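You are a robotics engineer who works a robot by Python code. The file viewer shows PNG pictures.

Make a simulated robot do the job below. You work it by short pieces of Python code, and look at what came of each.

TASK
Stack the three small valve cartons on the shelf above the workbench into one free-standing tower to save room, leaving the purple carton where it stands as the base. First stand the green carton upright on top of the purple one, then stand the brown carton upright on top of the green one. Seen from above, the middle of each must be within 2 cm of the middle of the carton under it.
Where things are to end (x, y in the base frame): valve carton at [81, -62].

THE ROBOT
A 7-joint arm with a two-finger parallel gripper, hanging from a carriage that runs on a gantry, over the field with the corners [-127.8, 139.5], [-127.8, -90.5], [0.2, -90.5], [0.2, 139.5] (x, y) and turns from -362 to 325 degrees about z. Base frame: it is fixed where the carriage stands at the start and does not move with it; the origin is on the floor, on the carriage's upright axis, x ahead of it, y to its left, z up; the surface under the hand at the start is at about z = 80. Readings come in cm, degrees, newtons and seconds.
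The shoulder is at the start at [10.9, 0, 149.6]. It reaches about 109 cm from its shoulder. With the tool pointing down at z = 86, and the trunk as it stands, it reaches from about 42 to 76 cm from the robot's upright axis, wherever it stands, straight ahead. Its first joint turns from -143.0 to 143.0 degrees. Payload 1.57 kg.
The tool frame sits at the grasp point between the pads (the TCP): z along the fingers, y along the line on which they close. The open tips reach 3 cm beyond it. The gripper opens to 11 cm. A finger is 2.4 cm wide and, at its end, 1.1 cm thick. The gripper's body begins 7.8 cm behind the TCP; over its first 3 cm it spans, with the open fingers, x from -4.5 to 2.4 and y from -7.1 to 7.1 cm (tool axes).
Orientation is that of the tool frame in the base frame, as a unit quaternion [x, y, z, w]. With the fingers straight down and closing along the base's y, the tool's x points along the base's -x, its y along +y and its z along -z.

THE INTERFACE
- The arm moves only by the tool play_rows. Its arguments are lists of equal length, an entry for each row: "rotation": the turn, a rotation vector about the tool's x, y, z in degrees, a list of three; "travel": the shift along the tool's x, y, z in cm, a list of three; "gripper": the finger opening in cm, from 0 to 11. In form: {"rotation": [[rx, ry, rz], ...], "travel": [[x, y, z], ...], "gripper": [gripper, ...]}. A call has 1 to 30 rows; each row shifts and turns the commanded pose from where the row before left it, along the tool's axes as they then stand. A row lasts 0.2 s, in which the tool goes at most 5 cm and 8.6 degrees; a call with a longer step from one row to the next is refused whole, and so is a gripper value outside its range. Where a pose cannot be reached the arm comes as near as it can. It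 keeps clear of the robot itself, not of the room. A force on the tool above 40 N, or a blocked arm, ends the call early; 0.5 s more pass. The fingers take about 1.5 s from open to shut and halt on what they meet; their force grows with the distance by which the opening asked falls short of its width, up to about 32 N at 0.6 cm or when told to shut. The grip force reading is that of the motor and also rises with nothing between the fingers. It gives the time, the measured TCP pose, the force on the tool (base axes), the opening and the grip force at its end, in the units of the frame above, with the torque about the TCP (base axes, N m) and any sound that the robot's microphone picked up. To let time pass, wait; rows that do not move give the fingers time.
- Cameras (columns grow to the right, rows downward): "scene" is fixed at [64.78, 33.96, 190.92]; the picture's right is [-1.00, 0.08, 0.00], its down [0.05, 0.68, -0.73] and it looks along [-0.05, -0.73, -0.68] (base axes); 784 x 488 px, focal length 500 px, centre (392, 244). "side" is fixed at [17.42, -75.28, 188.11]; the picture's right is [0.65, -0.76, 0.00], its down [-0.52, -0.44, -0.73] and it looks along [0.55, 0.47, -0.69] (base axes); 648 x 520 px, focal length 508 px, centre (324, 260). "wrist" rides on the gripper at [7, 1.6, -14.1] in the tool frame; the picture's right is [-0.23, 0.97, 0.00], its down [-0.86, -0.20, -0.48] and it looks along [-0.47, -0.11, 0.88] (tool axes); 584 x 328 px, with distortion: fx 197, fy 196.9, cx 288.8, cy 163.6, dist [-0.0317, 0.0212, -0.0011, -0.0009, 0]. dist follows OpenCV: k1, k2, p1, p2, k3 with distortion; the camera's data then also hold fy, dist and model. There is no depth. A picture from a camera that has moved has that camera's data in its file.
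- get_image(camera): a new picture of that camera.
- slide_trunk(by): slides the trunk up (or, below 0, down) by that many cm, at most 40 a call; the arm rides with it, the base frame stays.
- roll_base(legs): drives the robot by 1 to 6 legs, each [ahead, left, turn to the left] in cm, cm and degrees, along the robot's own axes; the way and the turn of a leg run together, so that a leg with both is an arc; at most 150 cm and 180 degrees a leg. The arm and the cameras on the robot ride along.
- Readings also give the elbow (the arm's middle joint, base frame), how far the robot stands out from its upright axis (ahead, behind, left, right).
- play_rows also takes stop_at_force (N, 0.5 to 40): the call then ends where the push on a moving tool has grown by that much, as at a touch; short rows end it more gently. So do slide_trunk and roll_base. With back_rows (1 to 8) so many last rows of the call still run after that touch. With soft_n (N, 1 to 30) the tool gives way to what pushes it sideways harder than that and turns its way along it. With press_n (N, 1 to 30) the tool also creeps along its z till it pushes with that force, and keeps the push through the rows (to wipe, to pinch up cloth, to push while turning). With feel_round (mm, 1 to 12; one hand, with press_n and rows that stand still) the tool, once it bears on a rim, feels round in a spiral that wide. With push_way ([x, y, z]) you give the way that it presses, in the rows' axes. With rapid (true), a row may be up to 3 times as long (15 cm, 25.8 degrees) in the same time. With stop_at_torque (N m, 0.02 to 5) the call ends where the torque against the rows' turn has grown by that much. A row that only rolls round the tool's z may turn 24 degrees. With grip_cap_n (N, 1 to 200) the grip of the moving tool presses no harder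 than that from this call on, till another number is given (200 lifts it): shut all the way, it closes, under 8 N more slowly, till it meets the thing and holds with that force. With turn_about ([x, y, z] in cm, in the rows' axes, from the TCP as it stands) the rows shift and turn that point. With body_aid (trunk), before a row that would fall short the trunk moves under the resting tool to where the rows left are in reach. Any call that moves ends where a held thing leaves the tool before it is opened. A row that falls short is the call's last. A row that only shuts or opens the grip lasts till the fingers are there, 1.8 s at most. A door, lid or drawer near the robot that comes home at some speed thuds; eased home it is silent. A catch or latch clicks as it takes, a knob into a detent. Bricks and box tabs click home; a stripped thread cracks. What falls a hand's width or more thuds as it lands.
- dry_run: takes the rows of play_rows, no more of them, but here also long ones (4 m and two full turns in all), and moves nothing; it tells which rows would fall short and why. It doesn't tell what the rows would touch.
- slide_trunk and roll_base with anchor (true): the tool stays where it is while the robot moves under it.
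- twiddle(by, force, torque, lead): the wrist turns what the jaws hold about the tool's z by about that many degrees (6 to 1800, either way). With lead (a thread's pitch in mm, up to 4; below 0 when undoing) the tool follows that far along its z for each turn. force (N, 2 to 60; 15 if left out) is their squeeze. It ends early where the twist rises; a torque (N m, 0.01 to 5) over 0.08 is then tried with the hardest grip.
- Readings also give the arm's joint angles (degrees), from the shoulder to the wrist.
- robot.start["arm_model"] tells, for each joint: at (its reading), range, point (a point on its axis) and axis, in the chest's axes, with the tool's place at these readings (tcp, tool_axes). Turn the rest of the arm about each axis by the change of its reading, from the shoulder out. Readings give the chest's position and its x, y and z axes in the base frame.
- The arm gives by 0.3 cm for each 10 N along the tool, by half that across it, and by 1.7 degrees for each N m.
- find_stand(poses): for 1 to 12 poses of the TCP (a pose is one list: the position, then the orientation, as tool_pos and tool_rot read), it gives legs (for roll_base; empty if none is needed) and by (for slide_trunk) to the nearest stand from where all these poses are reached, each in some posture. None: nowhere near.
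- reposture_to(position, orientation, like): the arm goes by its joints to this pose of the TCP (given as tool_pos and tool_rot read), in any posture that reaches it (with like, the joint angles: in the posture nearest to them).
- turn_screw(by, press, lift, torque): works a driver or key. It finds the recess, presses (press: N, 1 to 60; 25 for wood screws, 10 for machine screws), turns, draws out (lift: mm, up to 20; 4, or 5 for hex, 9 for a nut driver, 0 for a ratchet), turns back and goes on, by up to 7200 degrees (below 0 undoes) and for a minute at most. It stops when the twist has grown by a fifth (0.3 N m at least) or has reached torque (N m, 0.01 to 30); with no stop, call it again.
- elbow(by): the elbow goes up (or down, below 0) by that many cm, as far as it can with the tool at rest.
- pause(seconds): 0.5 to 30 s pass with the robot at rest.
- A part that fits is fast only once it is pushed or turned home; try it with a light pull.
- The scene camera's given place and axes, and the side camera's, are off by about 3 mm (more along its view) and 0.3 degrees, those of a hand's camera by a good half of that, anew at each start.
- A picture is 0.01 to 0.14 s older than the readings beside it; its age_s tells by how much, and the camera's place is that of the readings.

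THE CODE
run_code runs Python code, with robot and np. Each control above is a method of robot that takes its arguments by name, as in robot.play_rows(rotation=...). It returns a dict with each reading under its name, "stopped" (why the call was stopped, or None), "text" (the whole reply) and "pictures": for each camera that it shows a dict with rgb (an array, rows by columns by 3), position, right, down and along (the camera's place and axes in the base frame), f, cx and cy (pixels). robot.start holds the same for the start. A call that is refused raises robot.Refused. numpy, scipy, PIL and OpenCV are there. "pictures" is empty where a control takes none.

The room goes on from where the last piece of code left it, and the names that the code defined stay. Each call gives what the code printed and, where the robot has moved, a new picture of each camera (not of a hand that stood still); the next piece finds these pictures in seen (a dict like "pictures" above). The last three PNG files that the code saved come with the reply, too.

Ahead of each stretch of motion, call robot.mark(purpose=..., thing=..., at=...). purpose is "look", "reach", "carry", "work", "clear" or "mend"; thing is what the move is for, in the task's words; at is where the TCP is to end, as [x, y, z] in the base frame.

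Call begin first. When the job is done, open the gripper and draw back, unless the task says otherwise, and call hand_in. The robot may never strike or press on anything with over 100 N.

Request:
begin()

```text
The code runs in /workdir/runs/start0.
t: 0.0
tool_pos: [45.95, -47.01, 100.01]
tool_rot: [0.0, 1.0, 0.0, 0.001]
force: [-0.3, 0.4, -0.8]
wrist_torque: [0.0, -0.01, 0.02]
gripper_width: 10.99
gripper_force: 0.2
joint angles: [8.0, 17.3, 35.7, 12.4, 41.6, -39.3, -52.4]
elbow: [32.86, -29.5, 123.99]
trunk travel left (down, up): [-50.9, 8.6]
robot x, y, heading: [0.1, -0.26, 0.1]
stands out: [52.6, 14.0, 10.0, 54.0]
chest position: [-0.14, -0.03, 141.14]
chest axes: [[1.0, 0.0, 0.0], [0.0, 1.0, 0.0], [0.0, 0.0, 1.0]]
at 0 s; pictures: scene, wrist, side
```

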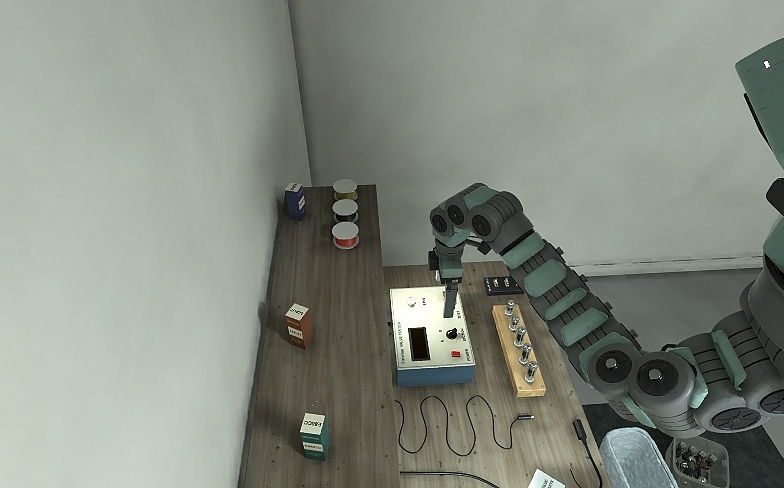

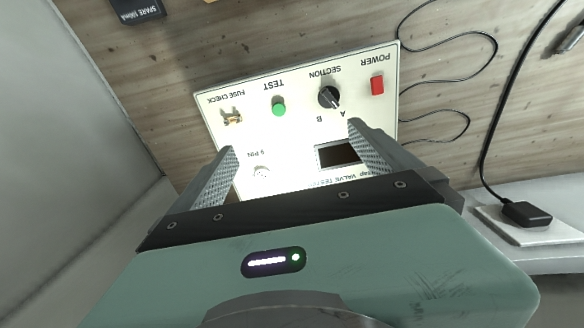

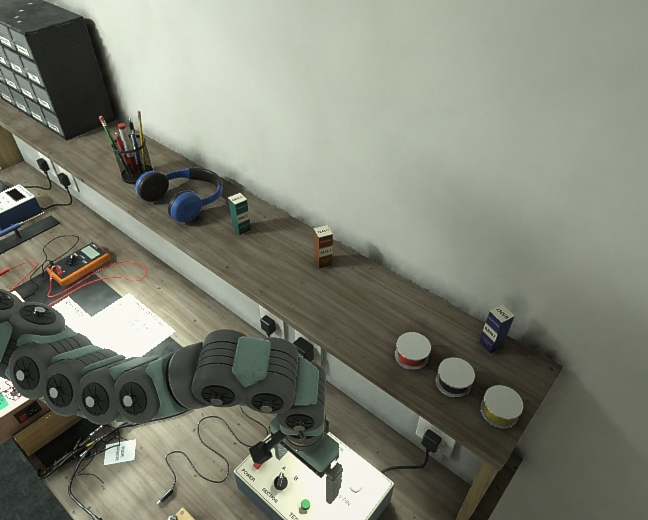

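```python
from PIL import Image
import cv2, os
print(os.getcwd(), os.listdir('.'))
S=robot.start
print({k:v for k,v in S.items() if k not in('pictures','text')})
P=S['pictures']
for k,p in P.items(): print(k,{a:b for a,b in p.items() if a!='rgb'})
def crop(p,cx,cy,w=30,s=12):
    im=Image.fromarray(p['rgb'].astype(np.uint8)).crop((cx-w,cy-w,cx+w,cy+w)).resize((2*w*s,2*w*s),Image.BICUBIC)
    return im
def strip(ims):
    W=sum(i.width for i in ims);H=max(i.height for i in ims)
    o=Image.new('RGB',(W,H));x=0
    for i in ims:o.paste(i,(x,0));x+=i.width
    return o
strip([crop(P['scene'],295,202),crop(P['side'],497,329)]).save('a.png')
strip([crop(P['scene'],300,326),crop(P['side'],323,246)]).save('b.png')
strip([crop(P['scene'],315,436),crop(P['side'],239,214)]).save('c.png')
```

```text
/workdir/runs/start0 ['now.json', '.link', '.new', '.mark', '.shown', 'printed.txt', 'pics']
{'stopped': None, 't': 0.0, 'tool_pos': [45.95, -47.01, 100.01], 'tool_rot': [0.0, 1.0, 0.0, 0.001], 'force': [-0.3, 0.4, -0.8], 'wrist_torque': [0.0, -0.01, 0.02], 'gripper_width': 10.99, 'gripper_force': 0.2, 'joint angles': [8.0, 17.3, 35.7, 12.4, 41.6, -39.3, -52.4], 'elbow': [32.86, -29.5, 123.99], 'trunk travel left (down, up)': [-50.9, 8.6], 'robot x, y, heading': [0.1, -0.26, 0.1], 'stands out': [52.6, 14.0, 10.0, 54.0], 'chest position': [-0.14, -0.03, 141.14], 'chest axes': [[1.0, 0.0, 0.0], [0.0, 1.0, 0.0], [0.0, 0.0, 1.0]], 'arm_model': {'at': [8.02, 17.27, 35.75, 12.37, 41.56, -39.34, -52.37], 'range': [[-141.0, 141.0], [-24.0, 37.0], [-36.0, 36.0], [-17.0, 37.0], [-164.0, 164.0], [-39.0, 39.0], [-172.0, 172.0]], 'point': [[11.0, 0.0, 8.5], [16.57, -0.79, -11.59], [25.23, -5.85, -18.88], [32.91, -29.91, -17.26], [36.42, -34.46, -14.2], [46.04, -46.91, -17.74], [46.04, -46.92, -23.74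]], 'axis': [[0.0, 0.0, -1.0], [-0.4188, -2.9706, 0.0], [-1.2245, 0.1726, -1.5719], [-3.1292, -0.8408, 2.3454], [0.5399, -0.6983, 0.47], [-2.3744, -1.8337, 0.003], [-0.0006, -0.0008, -1.0]], 'slides': [False, False, False, False, False, False, False], 'tcp': [46.02, -46.93, -41.04], 'tool_axes': [[-1.0, -0.0009, 0.0006], [-0.0009, 1.0, -0.0008], [-0.0006, -0.0008, -1.0]]}}
scene {'position': array([ 64.78,  33.96, 190.92]), 'right': array([-0.9972,  0.0751,  0.    ]), 'down': array([ 0.0514,  0.6818, -0.7297]), 'along': array([-0.0548, -0.7277, -0.6837]), 'f': 500.4, 'cx': 392.0, 'cy': 244.0, 'age_s': 0.059}
wrist {'position': array([ 39.1 , -45.35, 114.14]), 'right': array([ 2.248e-01,  9.744e-01, -3.000e-04]), 'down': array([ 0.8567, -0.1975,  0.4764]), 'along': array([ 0.4642, -0.1073, -0.8792]), 'f': 197.0, 'cx': 288.8, 'cy': 163.6, 'fy': 196.9, 'dist': array([-0.0317,  0.0212, -0.0011, -0.0009,  0.    ]), 'model': 'radial', 'age_s': 0.02}
side {'position': array([ 17.42, -75.28, 188.11]), 'right': array([ 0.6485, -0.7612,  0.    ]), 'down': array([-0.5219, -0.4447, -0.7279]), 'along': array([ 0.5541,  0.4721, -0.6857]), 'f': 508.3, 'cx': 324.0, 'cy': 260.0, 'age_s': 0.069}
at 0 s; pictures: a.png, b.png, c.png
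```

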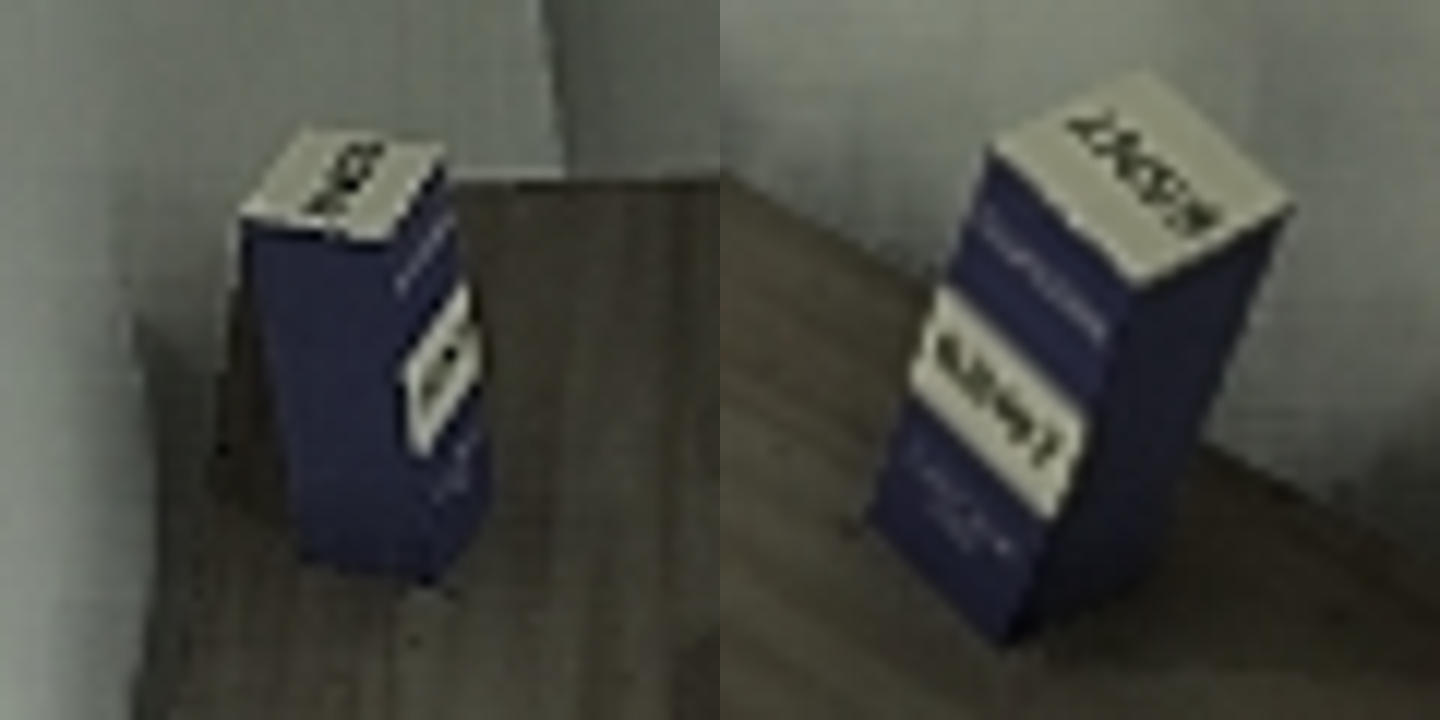

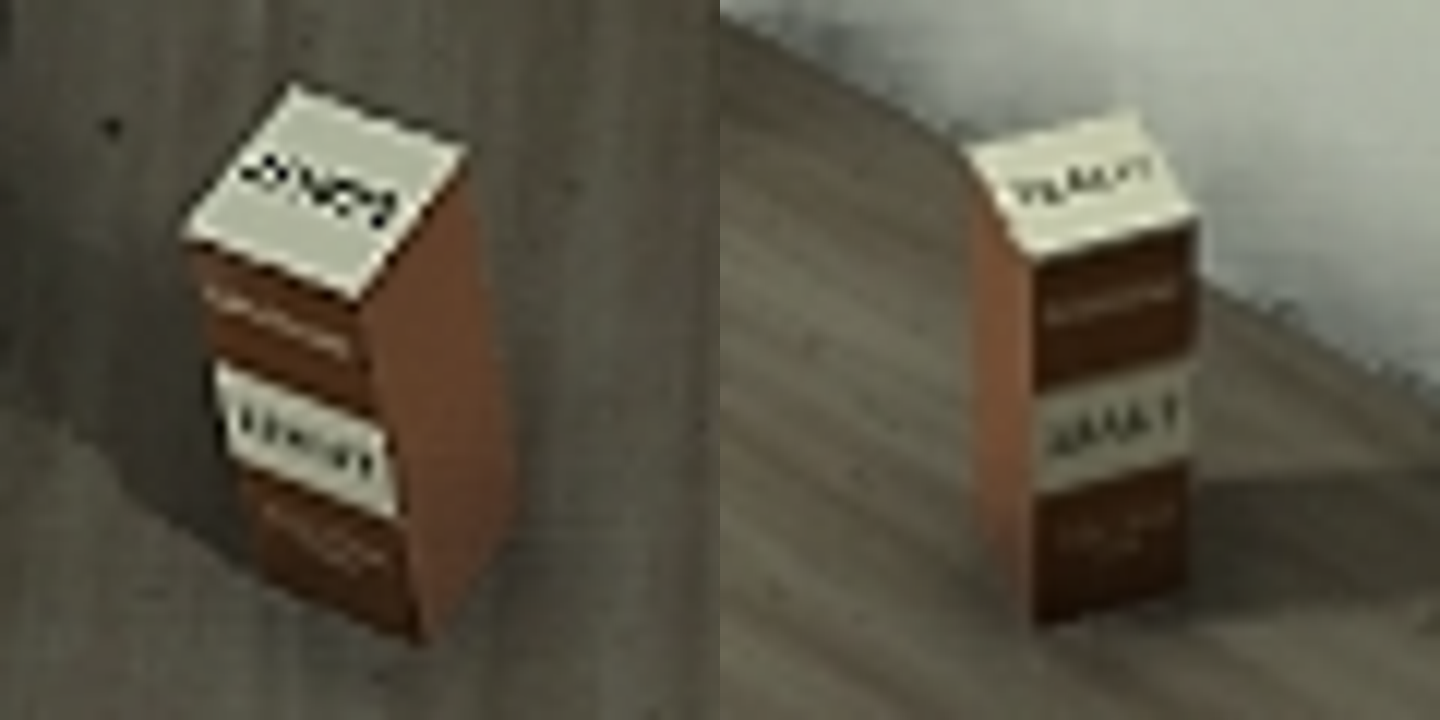

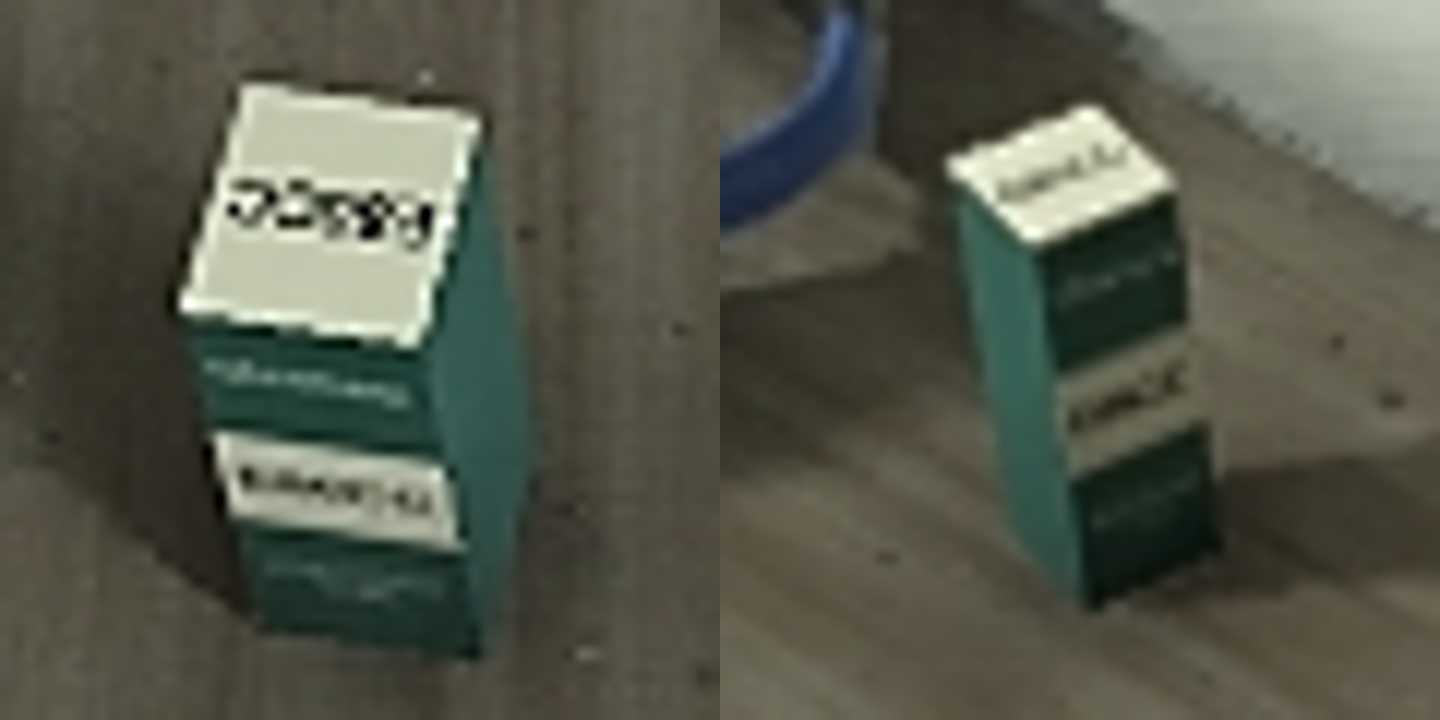

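```python
from scipy.optimize import least_squares
from scipy.spatial.transform import Rotation as Rot
np.set_printoptions(precision=2,suppress=True,linewidth=160)
def proj(p,X):
    d=np.atleast_2d(X)-p['position']
    x=d@p['right']/(d@p['along']);y=d@p['down']/(d@p['along'])
    if 'dist' in p:
        k1,k2,p1,p2,k3=p['dist'];r2=x*x+y*y;k=1+k1*r2+k2*r2**2+k3*r2**3
        x,y=x*k+2*p1*x*y+p2*(r2+2*x*x),y*k+p1*(r2+2*y*y)+2*p2*x*y
    return np.c_[p['cx']+p['f']*x,p['cy']+p.get('fy',p['f'])*y]
def ray(p,uv):
    if 'dist' in p:
        K=np.array([[p['f'],0,p['cx']],[0,p['fy'],p['cy']],[0,0,1]])
        x,y=cv2.undistortPoints(np.array([[uv]],float),K,np.array(p['dist'])).ravel()
    else: x,y=(uv[0]-p['cx'])/p['f'],(uv[1]-p['cy'])/p['f']
    d=p['along']+x*p['right']+y*p['down'];return d/np.linalg.norm(d)
def tri(obs):
    A=np.zeros((3,3));b=np.zeros(3)
    for p,uv in obs:
        d=ray(p,uv);M=np.eye(3)-np.outer(d,d);A+=M;b+=M@p['position']
    X=np.linalg.solve(A,b)
    return X,[np.linalg.norm(np.cross(ray(p,uv),X-p['position'])) for p,uv in obs]
def onz(p,uv,z):
    d=ray(p,uv);return p['position']+d*(z-p['position'][2])/d[2]
sc,sd=P['scene'],P['side']
def U(c,pts,off=0): return [(c[0]-30+(x-off)/12,c[1]-30+y/12) for x,y in pts]
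# top corners order: (+x,+y),(-x,+y),(-x,-y),(+x,-y)
obs={
'purple':dict(sct=U((295,202),[(237,217),(385,240),(447,148),(303,128)]),
  sdt=U((497,329),[(1143,66),(986,146),(1138,286),(1297,202)],720),
  scb={0:U((295,202),[(303,562)])[0],1:U((295,202),[(435,587)])[0]},
  sdb={1:U((497,329),[(866,518)],720)[0],2:U((497,329),[(1003,650)],720)[0]}),
'brown':dict(sct=U((300,326),[(182,234),(357,301),(470,149),(294,85)]),
  sdt=U((323,246),[(1133,110),(966,149),(1030,260),(1201,218)],720),
  scb={0:U((300,326),[(258,580)])[0],1:U((300,326),[(422,646)])[0]},
  sdb={2:U((323,246),[(1033,632)],720)[0],3:U((323,246),[(1190,588)],720)[0]}),
'green':dict(sct=U((315,436),[(180,308),(422,347),(482,119),(245,84)]),
  sdt=U((239,214),[(1091,103),(944,163),(1031,247),(1178,185)],720),
  scb={0:U((315,436),[(256,628)])[0],1:U((315,436),[(478,662)])[0]},
  sdb={2:U((239,214),[(1087,610)],720)[0],3:U((239,214),[(1222,548)],720)[0]})}
def corners(x,y,yaw,a,b,z):
    c,s=np.cos(np.radians(yaw)),np.sin(np.radians(yaw))
    L=np.array([[1,1],[-1,1],[-1,-1],[1,-1]])*[a/2,b/2]
    return np.c_[x+c*L[:,0]-s*L[:,1],y+s*L[:,0]+c*L[:,1],np.full(4,z)]
B={}
for k,o in obs.items():
    T=[tri([(sc,a),(sd,b)]) for a,b in zip(o['sct'],o['sdt'])]
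    for t in T: print(k,t[0],np.array(t[1]))
    m=np.mean([t[0] for t in T],0)
    def res(q):
        t=corners(*q[:5],q[5]);b=corners(*q[:5],q[6])
        r=[(proj(sc,t)-o['sct']).ravel(),(proj(sd,t)-o['sdt']).ravel()]
        for i,uv in o['scb'].items(): r.append(proj(sc,b[i])[0]-uv)
        for i,uv in o['sdb'].items(): r.append(proj(sd,b[i])[0]-uv)
        return np.concatenate(r)
    f=least_squares(res,[m[0],m[1],0,3.5,3.5,m[2],m[2]-8]);B[k]=f.x
    print(k,f.x,'\n',f.fun)
```

```text
purple [ 82.67 -60.41 121.29] [0.27 0.27]
purple [ 79.77 -59.39 121.32] [0.26 0.26]
purple [ 78.75 -62.24 121.35] [0.26 0.26]
purple [ 81.64 -63.25 121.29] [0.31 0.31]
purple [ 80.79 -61.35 -18.56   2.92   3.01 121.34 112.68] 
 [-0.88 -0.95 -1.37 -0.97 -1.61 -0.88 -1.26 -1.04 -1.32  0.85 -0.5   0.71 -0.41  0.63 -1.28  0.82 -1.09 -0.91 -0.81 -1.07 -0.93  0.59 -0.62  1.06]
brown [ 79.51 -23.13 121.46] [0.16 0.16]
brown [ 76.86 -21.66 121.49] [0.15 0.15]
brown [ 75.35 -24.39 121.5 ] [0.16 0.16]
brown [ 78.05 -25.86 121.48] [0.16 0.16]
brown [ 77.43 -23.75 -27.82   3.03   3.11 121.47 112.87] 
 [-0.76 -0.3  -0.52 -0.43 -0.83 -0.47 -0.73 -0.34 -0.89  0.36 -0.7   0.6  -0.5   0.6  -0.79  0.46 -0.37 -0.22 -0.09 -0.34 -0.44  0.31 -0.32  0.31]
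green [ 75.53  -1.21 121.69] [0.06 0.06]
green [ 72.58  -0.5  121.65] [0.03 0.03]
green [ 71.97  -3.46 121.53] [0.06 0.06]
green [ 74.92  -4.15 121.56] [0.07 0.07]
green [ 73.76  -2.31 -12.69   3.01   3.03 121.59 112.95] 
 [-0.55  0.36 -0.43  0.03 -0.33 -0.38 -0.29 -0.21 -0.22  0.39  0.05  0.24 -0.34 -0.07 -0.5   0.09  0.1  -0.2   0.37 -0.23 -0.42  0.15 -0.25  0.21]
at 0 s; pictures: none, as the robot has not moved
```

```python
zs=112.8
for uv in [(376,184),(383,265),(400,487),(280,200),(262,325),(238,487),(305,186)]: print('scene',uv,onz(sc,uv,zs))
for uv in [(563,367),(500,466),(66,168),(370,262),(450,302),(250,195),(185,215),(222,190),(150,195)]: print('side',uv,onz(sd,uv,zs))
for a,b in [((345,230),(413,345)),((345,206),(456,372)),((345,186),(503,401))]: print('spool',tri([(sc,a),(sd,b)]))
Image.fromarray(sc['rgb']).crop((240,140,640,488)).resize((1600,1392),Image.BICUBIC).save('a.png')
Image.fromarray(sd['rgb']).crop((100,140,600,520)).resize((1500,1140),Image.BICUBIC).save('b.png')
Image.fromarray(P['wrist']['rgb']).resize((1752,984),Image.BICUBIC).save('c.png')
```

```text
scene (376, 184) [ 60.97 -72.42 112.8 ]
scene (383, 265) [ 60.98 -42.64 112.8 ]
scene (400, 487) [ 61.33   4.2  112.8 ]
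scene (280, 200) [ 85.44 -67.48 112.8 ]
scene (262, 325) [ 85.49 -28.09 112.8 ]
scene (238, 487) [ 85.63   2.37 112.8 ]
scene (305, 186) [ 79.46 -72.93 112.8 ]
side (563, 367) [ 84.67 -73.43 112.8 ]
side (500, 466) [ 60.97 -73.11 112.8 ]
side (66, 168) [ 60.84  52.37 112.8 ]
side (370, 262) [ 84.22 -31.37 112.8 ]
side (450, 302) [ 85.25 -50.37 112.8 ]
side (250, 195) [ 84.32   6.02 112.8 ]
side (185, 215) [ 68.69  11.95 112.8 ]
side (222, 190) [ 81.2   12.97 112.8 ]
side (150, 195) [ 68.11  25.05 112.8 ]
spool (array([ 69.17, -51.56, 115.82]), [np.float64(0.18598910938212854), np.float64(0.18598910938212948)])
spool (array([ 69.1 , -60.17, 115.86]), [np.float64(0.17244442217504416), np.float64(0.17244442217505498)])
spool (array([ 69.15, -68.6 , 115.64]), [np.float64(0.2921303292280493), np.float64(0.2921303292280288)])
at 0 s; pictures: a.png, b.png, c.png
```

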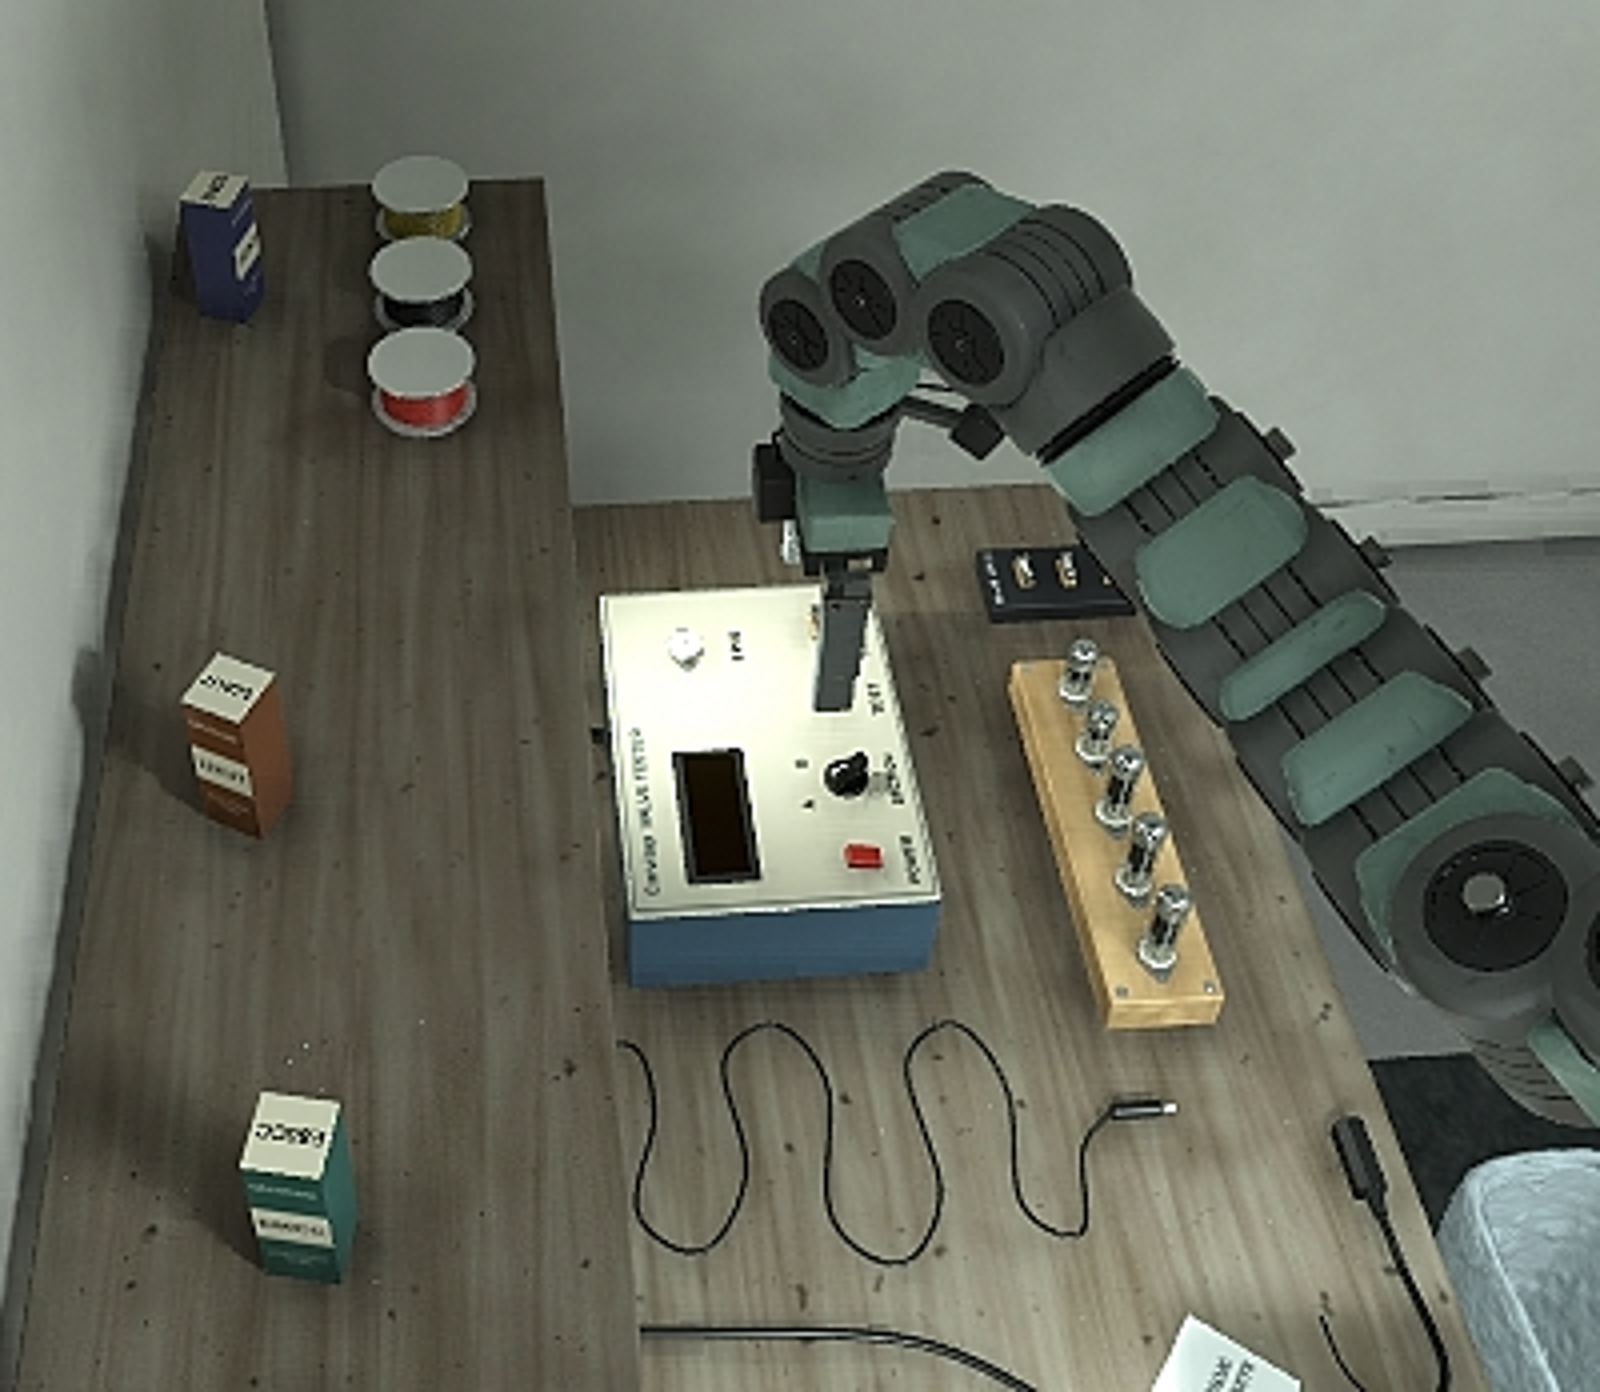

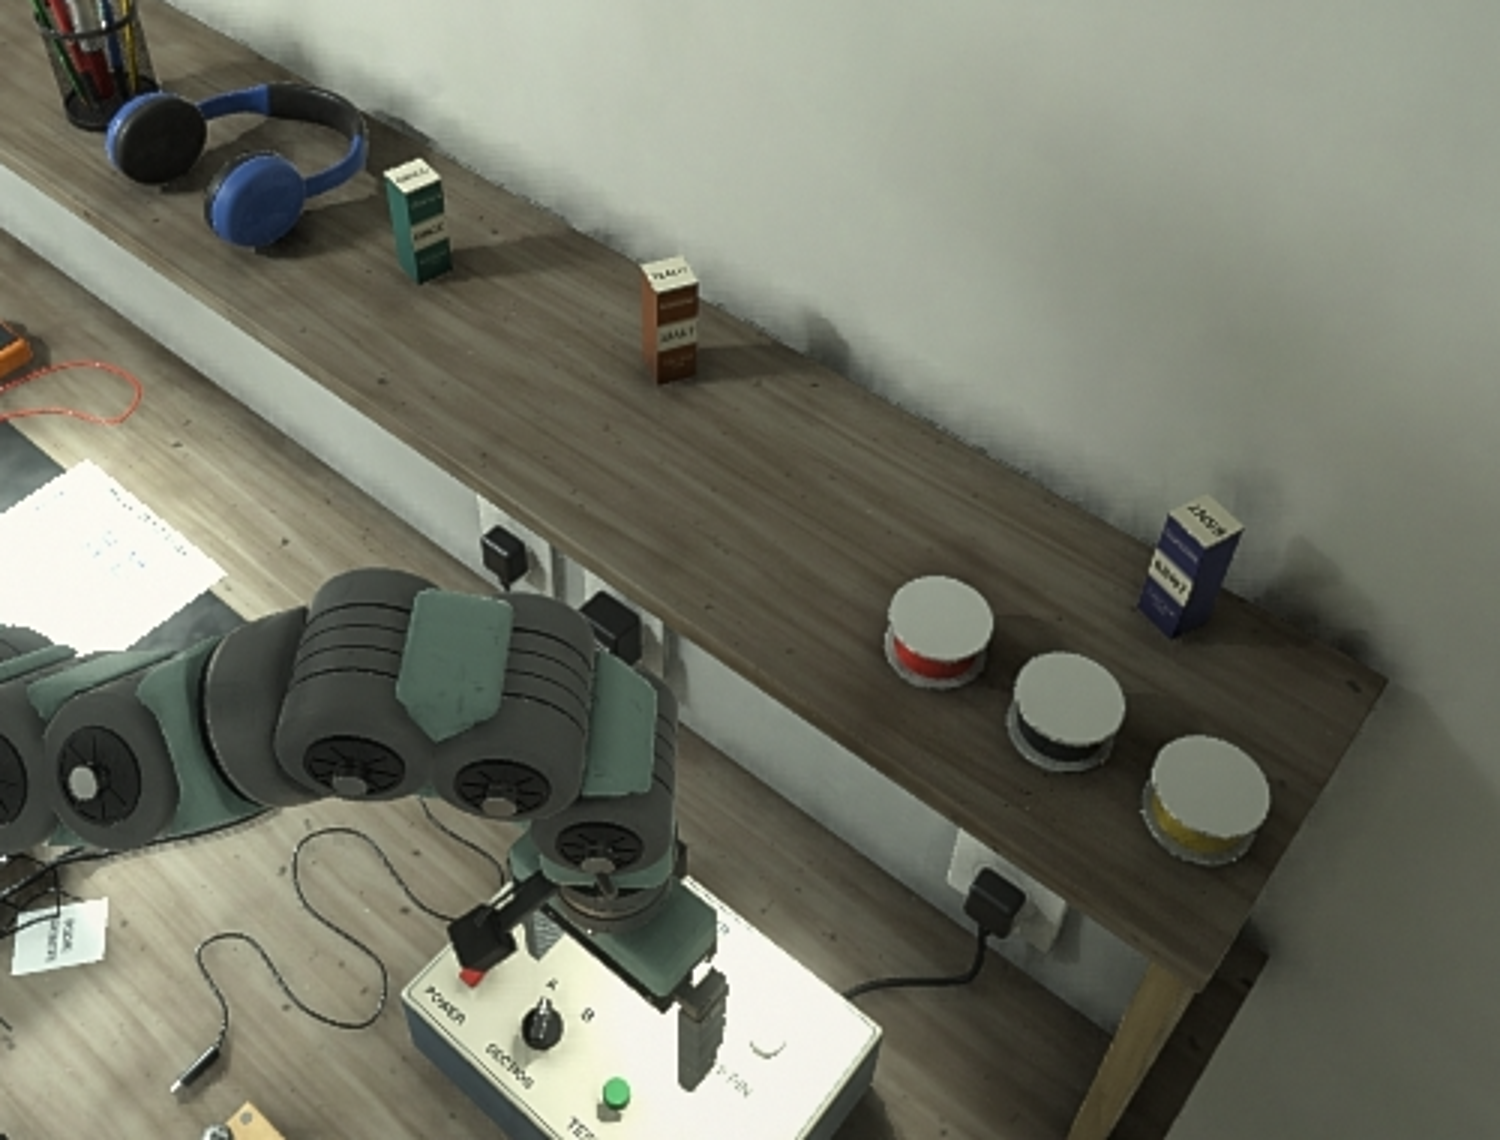

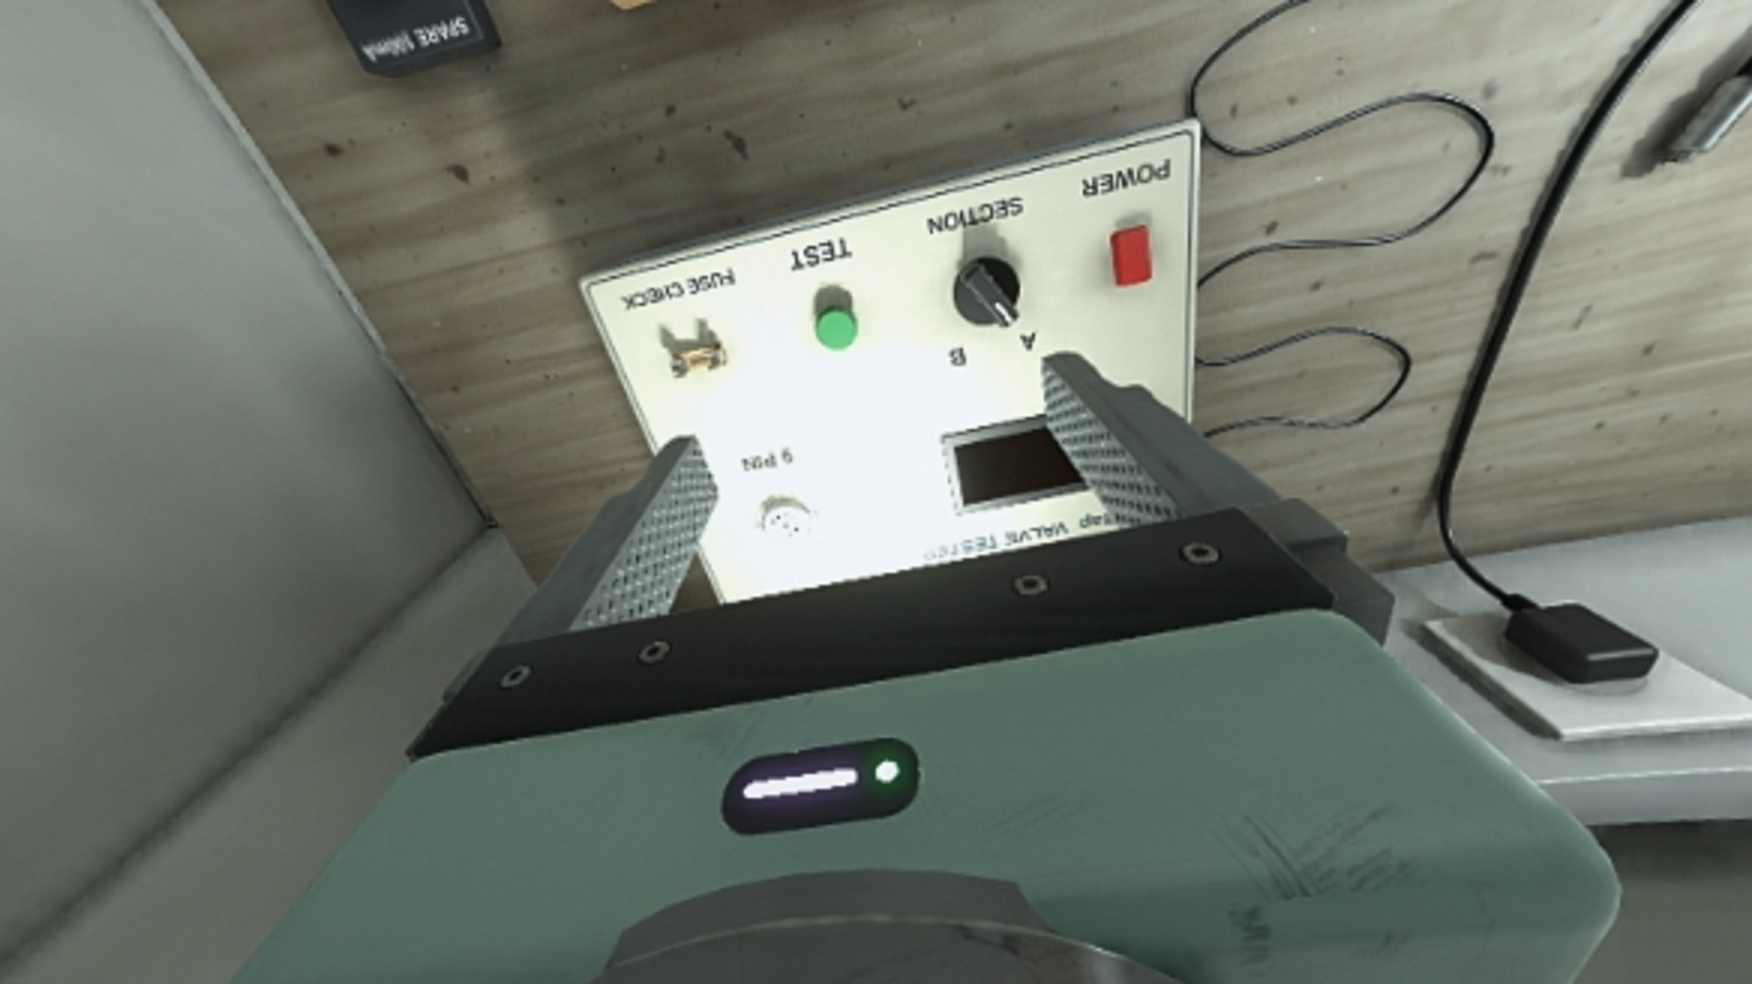

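```python
print('side wall',onz(sc,(600,277),0),onz(sc,(750,270),0),onz(sc,(420,265),80))
R0=Rot.from_quat([0,1,0,0])
def ori(yaw,tilt): return Rot.from_euler('z',yaw,degrees=True)*Rot.from_euler('y',-tilt,degrees=True)*R0
print(ori(0,50).as_matrix())
def rows_from(p0,r0,poses):
    rot=[];tr=[];g=[]
    p,r=np.array(p0,float),r0
    for q,s,w in poses:
        tr.append(r.inv().apply(np.array(q)-p).tolist());rot.append((r.inv()*s).as_rotvec(degrees=True).tolist());g.append(float(w));p,r=np.array(q,float),s
    return dict(rotation=rot,travel=tr,gripper=g)
p0=np.array(S['tool_pos']);r0=Rot.from_quat(S['tool_rot'])
for tilt in (35,45,55,65):
    ps=[([73.76,-2.31,119],ori(-12.7,tilt)),([80.8,-61.4,128],ori(-18.6,tilt)),([77.43,-23.75,119],ori(-27.8,tilt)),([80.8,-61.4,138.5],ori(-18.6,tilt))]
    r=robot.find_stand(poses=[list(a)+b.as_quat().tolist() for a,b in ps]);print(tilt,r['text'])
    r=robot.dry_run(**rows_from(p0,r0,[([50,-30,122],ori(-10,tilt*.7),7)]+[(a,b,7) for a,b in ps]));print(r['text'])
```

```text
side wall [ -56.77 -136.01   -0.  ] [-137.77 -134.98    0.  ] [ 47.94 -73.94  80.  ]
[[-0.64  0.    0.77]
 [ 0.    1.    0.  ]
 [-0.77  0.   -0.64]]
35 legs: [[0.0, -22.5, 0.0]]
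by: 0.0
would fall short: row 1, 2, 3, 4, 5 (row 1: joint 3, 6 at its end (1 is at the shoulder); short by 27.9 cm and 26.0 degrees; no clear posture reaches the last pose from here; with body_aid the robot looks for a place from which the rows are in reach)
45 legs: [[0.0, -15.0, 0.0]]
by: 0.0
would fall short: row 1, 2, 3, 4, 5 (row 1: joint 3, 6 at its end (1 is at the shoulder); short by 27.9 cm and 32.0 degrees; no clear posture reaches the last pose from here; it does with the tool turned by [-21.0, -15.0, -15.0] degrees about the base axes; with body_aid the robot looks for a place from which the rows are in reach)
55 legs: [[0.0, -15.0, 0.0]]
by: 0.0
would fall short: row 1, 2, 3, 5 (row 1: joint 3, 6 at its end (1 is at the shoulder); short by 27.9 cm and 39.0 degrees; no clear posture reaches the last pose from here; it does with the tool turned by [-9.0, -8.0, -9.0] degrees about the base axes; with body_aid the robot looks for a place from which the rows are in reach)
65 legs: [[0.0, -7.5, 0.0]]
by: 0.0
would fall short: row 1, 2, 3, 5 (row 1: joint 3, 6 at its end (1 is at the shoulder); short by 27.9 cm and 46.0 degrees; no clear posture reaches the last pose from here; it does with the tool turned by [-6.0, 2.0, -14.0] degrees about the base axes; with body_aid the robot looks for a place from which the rows are in reach)
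at 0 s; pictures: scene, wrist, side
```

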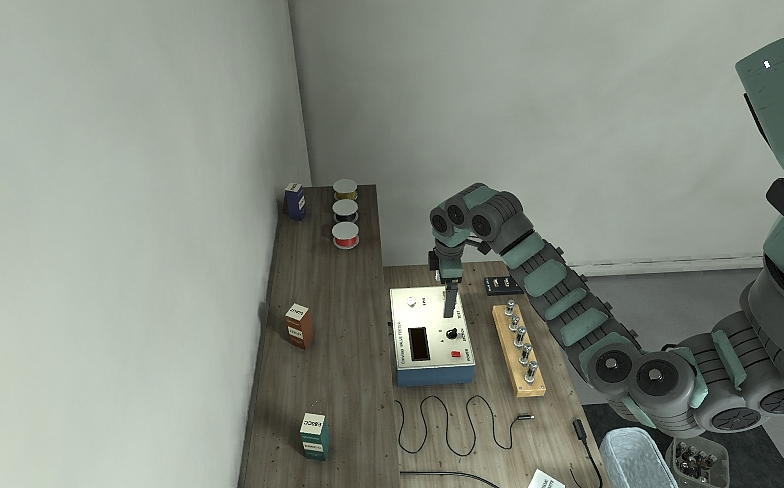

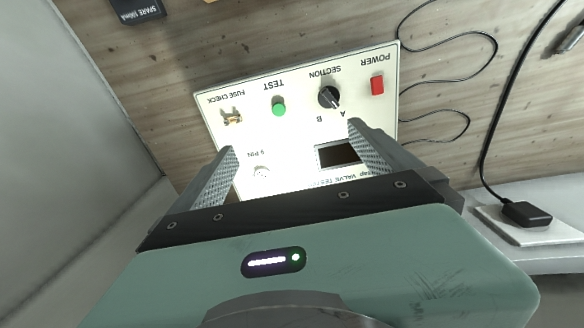

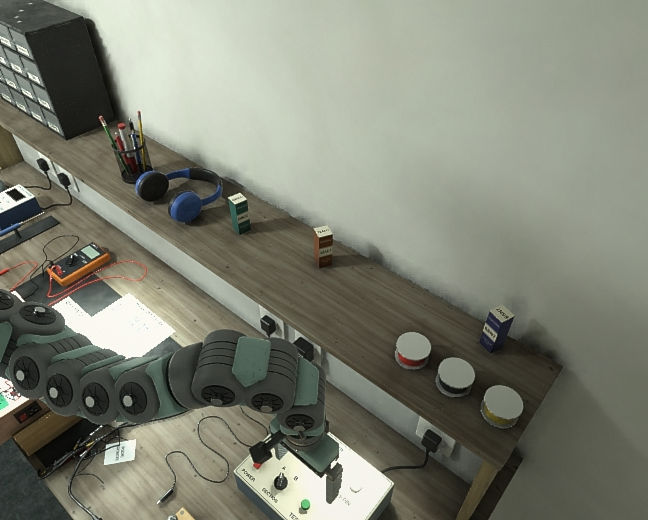

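```python
AM=S['arm_model'];LIM=np.array(AM['range'])
def rx(a): c,s=np.cos(a),np.sin(a);return np.array([[1,0,0],[0,c,-s],[0,s,c]])
def ry(a): c,s=np.cos(a),np.sin(a);return np.array([[c,0,s],[0,1,0],[-s,0,c]])
def rz(a): c,s=np.cos(a),np.sin(a);return np.array([[c,-s,0],[s,c,0],[0,0,1]])
RT=np.eye(3)
def fk(q,full=False):
    q=np.radians(q);p=np.array([11,0,0.]);R=rz(-q[0]);pts=[p]
    def go(L):
        nonlocal p
        p=p-R[:,2]*L;pts.append(p)
    M=ry(-q[1])
    for i in range(3): R=R@M;go(6.5)
    M=rx(-q[2])
    for i in range(2): R=R@M;go(6.5)
    M=ry(-q[3])
    for i in range(4): R=R@M;go(6.5)
    R=R@rz(-q[4]);go(6.0)
    M=ry(-q[5])
    for i in range(3): R=R@M;go(6.5 if i<2 else 6.0)
    R=R@rz(-q[6]);go(17.3)
    return (p,R@RT,np.array(pts)) if full else (p,R@RT)
p,R,pts=fk(AM['at'],True);print(pts);
RT=R.T@np.array(AM['tool_axes']).T;print(RT)
```

```text
[[ 11.     0.     0.  ]
 [ 12.91  -0.27  -6.21]
 [ 16.56  -0.78 -11.56]
 [ 21.62  -1.5  -15.58]
 [ 25.19  -5.84 -18.84]
 [ 25.94 -12.17 -20.12]
 [ 27.52 -18.47 -20.27]
 [ 29.86 -24.45 -19.29]
 [ 32.86 -29.84 -17.22]
 [ 36.37 -34.38 -14.17]
 [ 39.61 -38.57 -11.35]
 [ 43.5  -43.61 -12.62]
 [ 46.02 -46.88 -17.65]
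 [ 46.01 -46.88 -23.65]
 [ 46.   -46.9  -40.95]]
[[-1. -0.  0.]
 [-0.  1.  0.]
 [-0.  0. -1.]]
at 0 s; pictures: none, as the robot has not moved
```

```python
RT=np.diag([-1.,1,-1])
MID=LIM.mean(1);HALF=(LIM[:,1]-LIM[:,0])/2
MULT=np.array([1,3,2,4,1,3,1.])
def perr(q,p,Rm):
    a,b=fk(q);return np.r_[a-p,Rot.from_matrix(b@Rm.T).as_rotvec()*25]
def ik(p,r,q0,wc=0.05,wn=0.0):
    Rm=r.as_matrix();q0=np.clip(q0,LIM[:,0]+1e-3,LIM[:,1]-1e-3)
    f=least_squares(lambda q:np.r_[perr(q,p,Rm),wc*((q-MID)/HALF)**3,wn*(q-q0)*MULT/57.3],q0,bounds=(LIM[:,0],LIM[:,1]),x_scale=1/MULT,max_nfev=60)
    return f.x,np.linalg.norm(f.fun[:6])
C0=np.array(S['chest position'])
import time
t=time.time()
q00=np.array(AM['at'])
for tilt in (45,60):
  for yb,dz in ((-20,0),(-20,8),(-35,8),(-8,8)):
    ps=[([73.76,-2.31,119],ori(-12.7,tilt)),([77.43,-23.75,119],ori(-27.8,tilt)),([80.8,-61.4,128],ori(-18.6,tilt)),([80.8,-61.4,138.5],ori(-18.6,tilt))]
    print(tilt,yb,dz)
    for a,b in ps:
        C=C0+[0,yb,dz];out=[]
        for s in (q00,[0,10,0,20,0,-20,0],[0,10,-30,20,-40,-20,40]):
            q,e=ik(np.array(a)-C,b,np.array(s,float));out.append((e>0.1,np.abs((q-MID)/HALF).max(),e,q))
        o=min(out,key=lambda x:x[:2]);pts=fk(o[3],True)[2]+C
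        print('  ',round(o[1],2),round(o[2],2),o[3].round(0),'minz',pts[:-1,2].min().round(1))
print(time.time()-t)
```

```text
45 -20 0
   0.87 0.0 [-15.  16. -24.  26. -70. -34.   5.] minz 117.7
   0.86 0.0 [  6.  16. -24.  26. -65. -34.   2.] minz 117.8
   0.77 0.0 [ 59.  28. -18.  13.   0. -30.  -6.] minz 129.4
   0.84 0.0 [ 42.  32.  -5.  12.  11. -33.  -8.] minz 132.8
45 -20 8
   0.79 0.0 [-15.  13. -23.  26. -65. -31.   9.] minz 122.0
   0.79 0.0 [  6.  13. -23.  26. -60. -31.   6.] minz 122.1
   0.71 0.0 [  1.  25.  25.  11.  31. -27. -21.] minz 134.9
   0.78 0.0 [ 58.  29. -17.  12.   3. -30.  -5.] minz 138.9
45 -35 8
   0.81 0.0 [-22.  17. -20.  19. -63. -31.  35.] minz 125.2
   0.81 0.0 [ -7.  15. -22.  22. -67. -31.  25.] minz 123.4
   0.85 0.0 [  2.  19.  22.  22.  32. -33.   8.] minz 127.8
   0.93 0.0 [ -3.  24.  24.  20.  28. -36.   2.] minz 133.5
45 -8 8
   0.8 0.0 [ -5.  11. -24.  29. -60. -31.  -9.] minz 121.3
   0.79 0.0 [ 20.  13. -22.  26. -50. -31.  -5.] minz 122.0
   0.88 0.14 [ 42.  33.   1.  -1.  21. -19. -30.] minz 140.2
   0.98 1.01 [ 42.  36.   1.  -1.  19. -21. -27.] minz 141.9
60 -20 0
   0.7 0.0 [-23.  12. -21.  28. -70. -27.   6.] minz 113.6
   0.7 0.0 [ -2.  12. -21.  28. -64. -27.   2.] minz 113.6
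   0.69 0.0 [ 16.  22.  19.  18.  37. -27.  -9.] minz 122.6
   0.76 0.0 [ 58.  27. -18.  16.   1. -29.  -7.] minz 128.5
60 -20 8
   0.65 0.0 [-22.   9. -20.  27. -65. -25.  13.] minz 118.4
   0.64 0.0 [ -0.   9. -20.  27. -60. -24.   9.] minz 118.5
   0.65 0.0 [ 26.  19.  10.  20.  28. -25. -10.] minz 125.7
   0.72 0.0 [ 17.  23.  18.  18.  34. -28.  -9.] minz 131.9
60 -35 8
   0.68 0.0 [-30.  14. -17.  20. -72. -26.  39.] minz 121.3
   0.66 0.0 [-15.  12. -18.  24. -73. -26.  30.] minz 119.7
   0.7 0.0 [  5.  14.  23.  25.  34. -27.  16.] minz 123.6
   0.8 0.0 [  4.  19.  24.  25.  36. -31.  13.] minz 128.6
60 -8 8
   0.79 0.0 [-11.   7. -21.  31. -53. -25.  -6.] minz 117.6
   0.67 0.0 [ 14.   9. -19.  28. -45. -24.  -4.] minz 118.1
   0.58 0.0 [ 45.  24.   0.  11.  26. -20. -27.] minz 132.5
   0.7 0.0 [ 46.  28.  -1.  10.  24. -23. -23.] minz 137.7
4.523623704910278
at 0 s; pictures: none, as the robot has not moved
```

```python
for uv in [(289,5),(311,180)]:
    d=ray(sc,uv);print('wall corner',sc['position']+d*(-135.5-sc['position'][1])/d[1])
w=P['wrist']
for uv in [(1400/3,572/3),(1740/3,520/3),(510/3,550/3)]: print('bench back',onz(w,uv,80))
TILT=60;DEP=1.6;GH=6.0
def grasp_pose(x,y,yaw,zb):
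    r=ori(yaw,TILT);return np.array([x,y,zb+GH])-r.apply([0,0,DEP]),r
gp,gr=grasp_pose(73.76,-2.31,-12.7,112.9)
pre=gp-gr.apply([0,0,7.0]);print(gp,pre)
for dz in (0,8):
  C=C0+[0,0,dz]
  qg,e=ik(pre-C,gr,np.array([-40,12,22,26,55,-25,-40.]));print(dz,qg,e)
  for s in np.linspace(0,1,11):
    q=q00+(qg-q00)*s;p,R,pts=fk(q,True);print(round(s,1),p+C,R[:,2],R[:,1],(pts+C)[:-1,2].min().round(1))
```

```text
wall corner [  84.74 -135.5   137.78]
wall corner [  85.28 -135.5    69.96]
bench back [ 72.3  -13.52  80.  ]
bench back [72.32  6.18 80.  ]
bench back [ 56.14 -74.92  80.  ]
[ 72.41  -2.01 119.7 ] [ 66.49  -0.67 123.2 ]
0 [ -2.76  15.14  36.    37.    65.09 -37.08  61.99] 3.6636694580209466
0.0 [ 45.86 -46.93 100.19] [-0. -0. -1.] [-0.  1. -0.] 117.5
0.1 [ 50.87 -46.32 103.98] [ 0.07 -0.11 -0.99] [ 0.06  0.99 -0.11] 120.9
0.2 [ 55.69 -44.48 107.8 ] [ 0.15 -0.21 -0.97] [ 0.12  0.97 -0.19] 120.7
0.3 [ 60.12 -41.47 111.51] [ 0.24 -0.28 -0.93] [ 0.18  0.95 -0.24] 120.6
0.4 [ 64.01 -37.38 114.94] [ 0.33 -0.33 -0.88] [ 0.23  0.94 -0.27] 120.4
0.5 [ 67.18 -32.35 117.95] [ 0.43 -0.36 -0.83] [ 0.28  0.93 -0.26] 120.3
0.6 [ 69.51 -26.58 120.44] [ 0.52 -0.37 -0.77] [ 0.3   0.92 -0.24] 120.1
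0.7 [ 70.92 -20.27 122.3 ] [ 0.6  -0.35 -0.72] [ 0.31  0.93 -0.19] 120.0
0.8 [ 71.36 -13.67 123.47] [ 0.68 -0.31 -0.66] [ 0.3   0.94 -0.14] 119.9
0.9 [ 70.82  -7.03 123.9 ] [ 0.74 -0.26 -0.62] [ 0.27  0.96 -0.07] 119.7
1.0 [ 69.35  -0.59 123.6 ] [ 0.8  -0.19 -0.58] [ 0.23  0.97 -0.01] 119.6
8 [-15.17   8.12 -33.8   37.   -68.37 -23.51 -33.55] 1.2467228281394818
0.0 [ 45.86 -46.93 108.19] [-0. -0. -1.] [-0.  1. -0.] 125.5
0.1 [ 55.32 -42.77 105.55] [-0.01 -0.15 -0.99] [-0.21  0.97 -0.15] 122.6
0.2 [ 64.92 -35.72 104.48] [ 0.1  -0.28 -0.96] [-0.38  0.88 -0.29] 121.0
0.3 [ 73.27 -26.06 105.37] [ 0.28 -0.33 -0.9 ] [-0.47  0.77 -0.42] 121.0
0.4 [ 79.11 -15.1  108.46] [ 0.48 -0.3  -0.82] [-0.47  0.7  -0.53] 119.3
0.5 [ 81.84  -4.82 113.47] [ 0.67 -0.22 -0.71] [-0.41  0.69 -0.6 ] 118.3
0.6 [ 81.7    2.8  119.49] [ 0.8  -0.14 -0.58] [-0.3   0.75 -0.59] 118.2
0.7 [ 79.53   6.54 124.94] [ 0.88 -0.1  -0.47] [-0.17  0.84 -0.51] 118.4
0.8 [ 76.25   6.36 128.1 ] [ 0.91 -0.11 -0.4 ] [-0.04  0.93 -0.36] 119.4
0.9 [ 72.31   3.44 127.59] [ 0.9  -0.16 -0.41] [ 0.09  0.98 -0.17] 121.0
1.0 [ 67.47  -0.43 123.01] [ 0.83 -0.21 -0.51] [ 0.24  0.97 -0.01] 123.2
at 0 s; pictures: none, as the robot has not moved
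```

```python
def keyposes():
    out=[]
    for (x,y,yaw,zb),offs in [((73.76,-2.31,-12.7,112.9),'pg'),((80.8,-61.4,-18.6,121.35),'ugp'),((77.43,-23.75,-27.8,112.85),'pg'),((80.8,-61.4,-18.6,130.0),'ugp')]:
        p,r=grasp_pose(x,y,yaw,zb)
        for o in offs: out.append(({'p':p-r.apply([0,0,7.]),'g':p,'u':p+[0,0,2.5]}[o],r))
    return out
KP=keyposes()
for dz in (0,8):
 for xb in (-6,-12,-18):
  for yb in (-20,-30,-40):
    C=C0+[xb,yb,dz];q=np.array([-40,12,22,26,55,-25,-20.]);m=[];E=[];Q=[]
    for p,r in KP:
        q,e=ik(p-C,r,q);m.append(np.abs((q-MID)/HALF).max());E.append(e);Q.append(q)
    print(dz,xb,yb,np.array(m),round(max(E),2),np.array(Q)[:,2].round(0))
```

```text
0 -6 -20 [1.   0.88 0.68 0.65 0.76 0.99 0.85 0.74 0.7  0.8 ] 0.0 [ 34.  11.   5.  12.  19.  20.   8.  -6. -11. -20.]
0 -6 -30 [0.94 0.81 0.76 0.71 0.82 0.95 0.82 0.81 0.77 0.9 ] 0.0 [ 14.   2.  12.  18.  22.  10.   2. -11. -19. -23.]
0 -6 -40 [0.81 0.72 0.79 0.77 0.88 0.93 0.82 0.85 0.83 0.94] 0.0 [23. 17. 20. 20. 24. 19.  8. 19. 21. 25.]
0 -12 -20 [0.91 0.78 0.74 0.71 0.69 0.73 0.67 0.91 0.85 0.74] 0.0 [ 20.  11.   0.   0.  -7. -20. -17.   0.   0.  -9.]
0 -12 -30 [0.84 0.71 0.63 0.61 0.75 0.85 0.73 0.75 0.71 0.79] 0.0 [ 18.  16.  12.  12.  19.   7.   0.  -1.  -5. -19.]
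0 -12 -40 [0.71 0.65 0.69 0.67 0.81 0.8  0.67 0.73 0.72 0.85] 0.0 [26. 14. 17. 16. 21. 19. 17. 15. 16. 22.]
0 -18 -20 [0.79 0.65 0.92 0.89 0.73 0.73 0.62 0.99 0.97 0.9 ] 3.65 [ 18.  15.   0.   0.  -0. -10. -11.   0.   0.   0.]
0 -18 -30 [0.7  0.59 0.81 0.77 0.66 0.72 0.63 1.   0.98 0.76] 0.44 [ 18.  11.   0.   0.  -9. -15.  -9.   0.   0.  -5.]
0 -18 -40 [0.7  0.82 0.75 0.67 0.7  0.67 0.68 0.84 0.79 0.74] 1.03 [10. -2. 15.  7. 17. 14.  1. -0.  0. 14.]
8 -6 -20 [0.94 0.8  0.6  0.57 0.69 0.89 0.75 0.68 0.65 0.78] 0.0 [ 17.  12.  13.  13.  18.  11.   5.  -5. -11. -19.]
8 -6 -30 [0.86 0.73 0.68 0.64 0.75 0.88 0.75 0.77 0.73 0.83] 0.0 [ 8.  0. 12. 16. 20.  8.  1.  6. 14. 22.]
8 -6 -40 [0.8  0.67 0.73 0.7  0.81 0.88 0.76 0.8  0.78 0.89] 0.0 [15. 15. 18. 18. 22. 14.  5. 19. 20. 24.]
8 -12 -20 [0.84 0.7  0.65 0.62 0.64 0.72 0.62 0.75 0.72 0.69] 0.0 [ 17.   9.   4.   0.   5.  -8. -10.   0.   0.  -9.]
8 -12 -30 [0.79 0.65 0.57 0.55 0.68 0.77 0.65 0.64 0.62 0.76] 0.0 [ 16.  13.  12.  12.  17.   1.  -4. -10. -12. -19.]
8 -12 -40 [0.67 0.56 0.63 0.61 0.74 0.76 0.62 0.69 0.68 0.81] 0.0 [16.  7. 15. 15. 19. 16. 16. 17. 16. 21.]
8 -18 -20 [0.73 0.58 0.84 0.82 0.63 0.65 0.54 0.92 0.9  0.74] 2.64 [ 16.  13.   0.   0.  -0. -10.  -9.   0.   0.   0.]
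8 -18 -30 [0.66 0.53 0.7  0.68 0.61 0.67 0.56 0.82 0.78 0.66] 0.0 [ 16.   9.   0.   0.  -3. -10.  -5.   0.   0.  -7.]
8 -18 -40 [0.63 0.74 0.79 0.64 0.63 0.62 0.66 0.7  0.67 0.72] 1.71 [ 9. -1. 23. 18. 19. 14. -0.  1.  1. 13.]
at 0 s; pictures: none, as the robot has not moved
```

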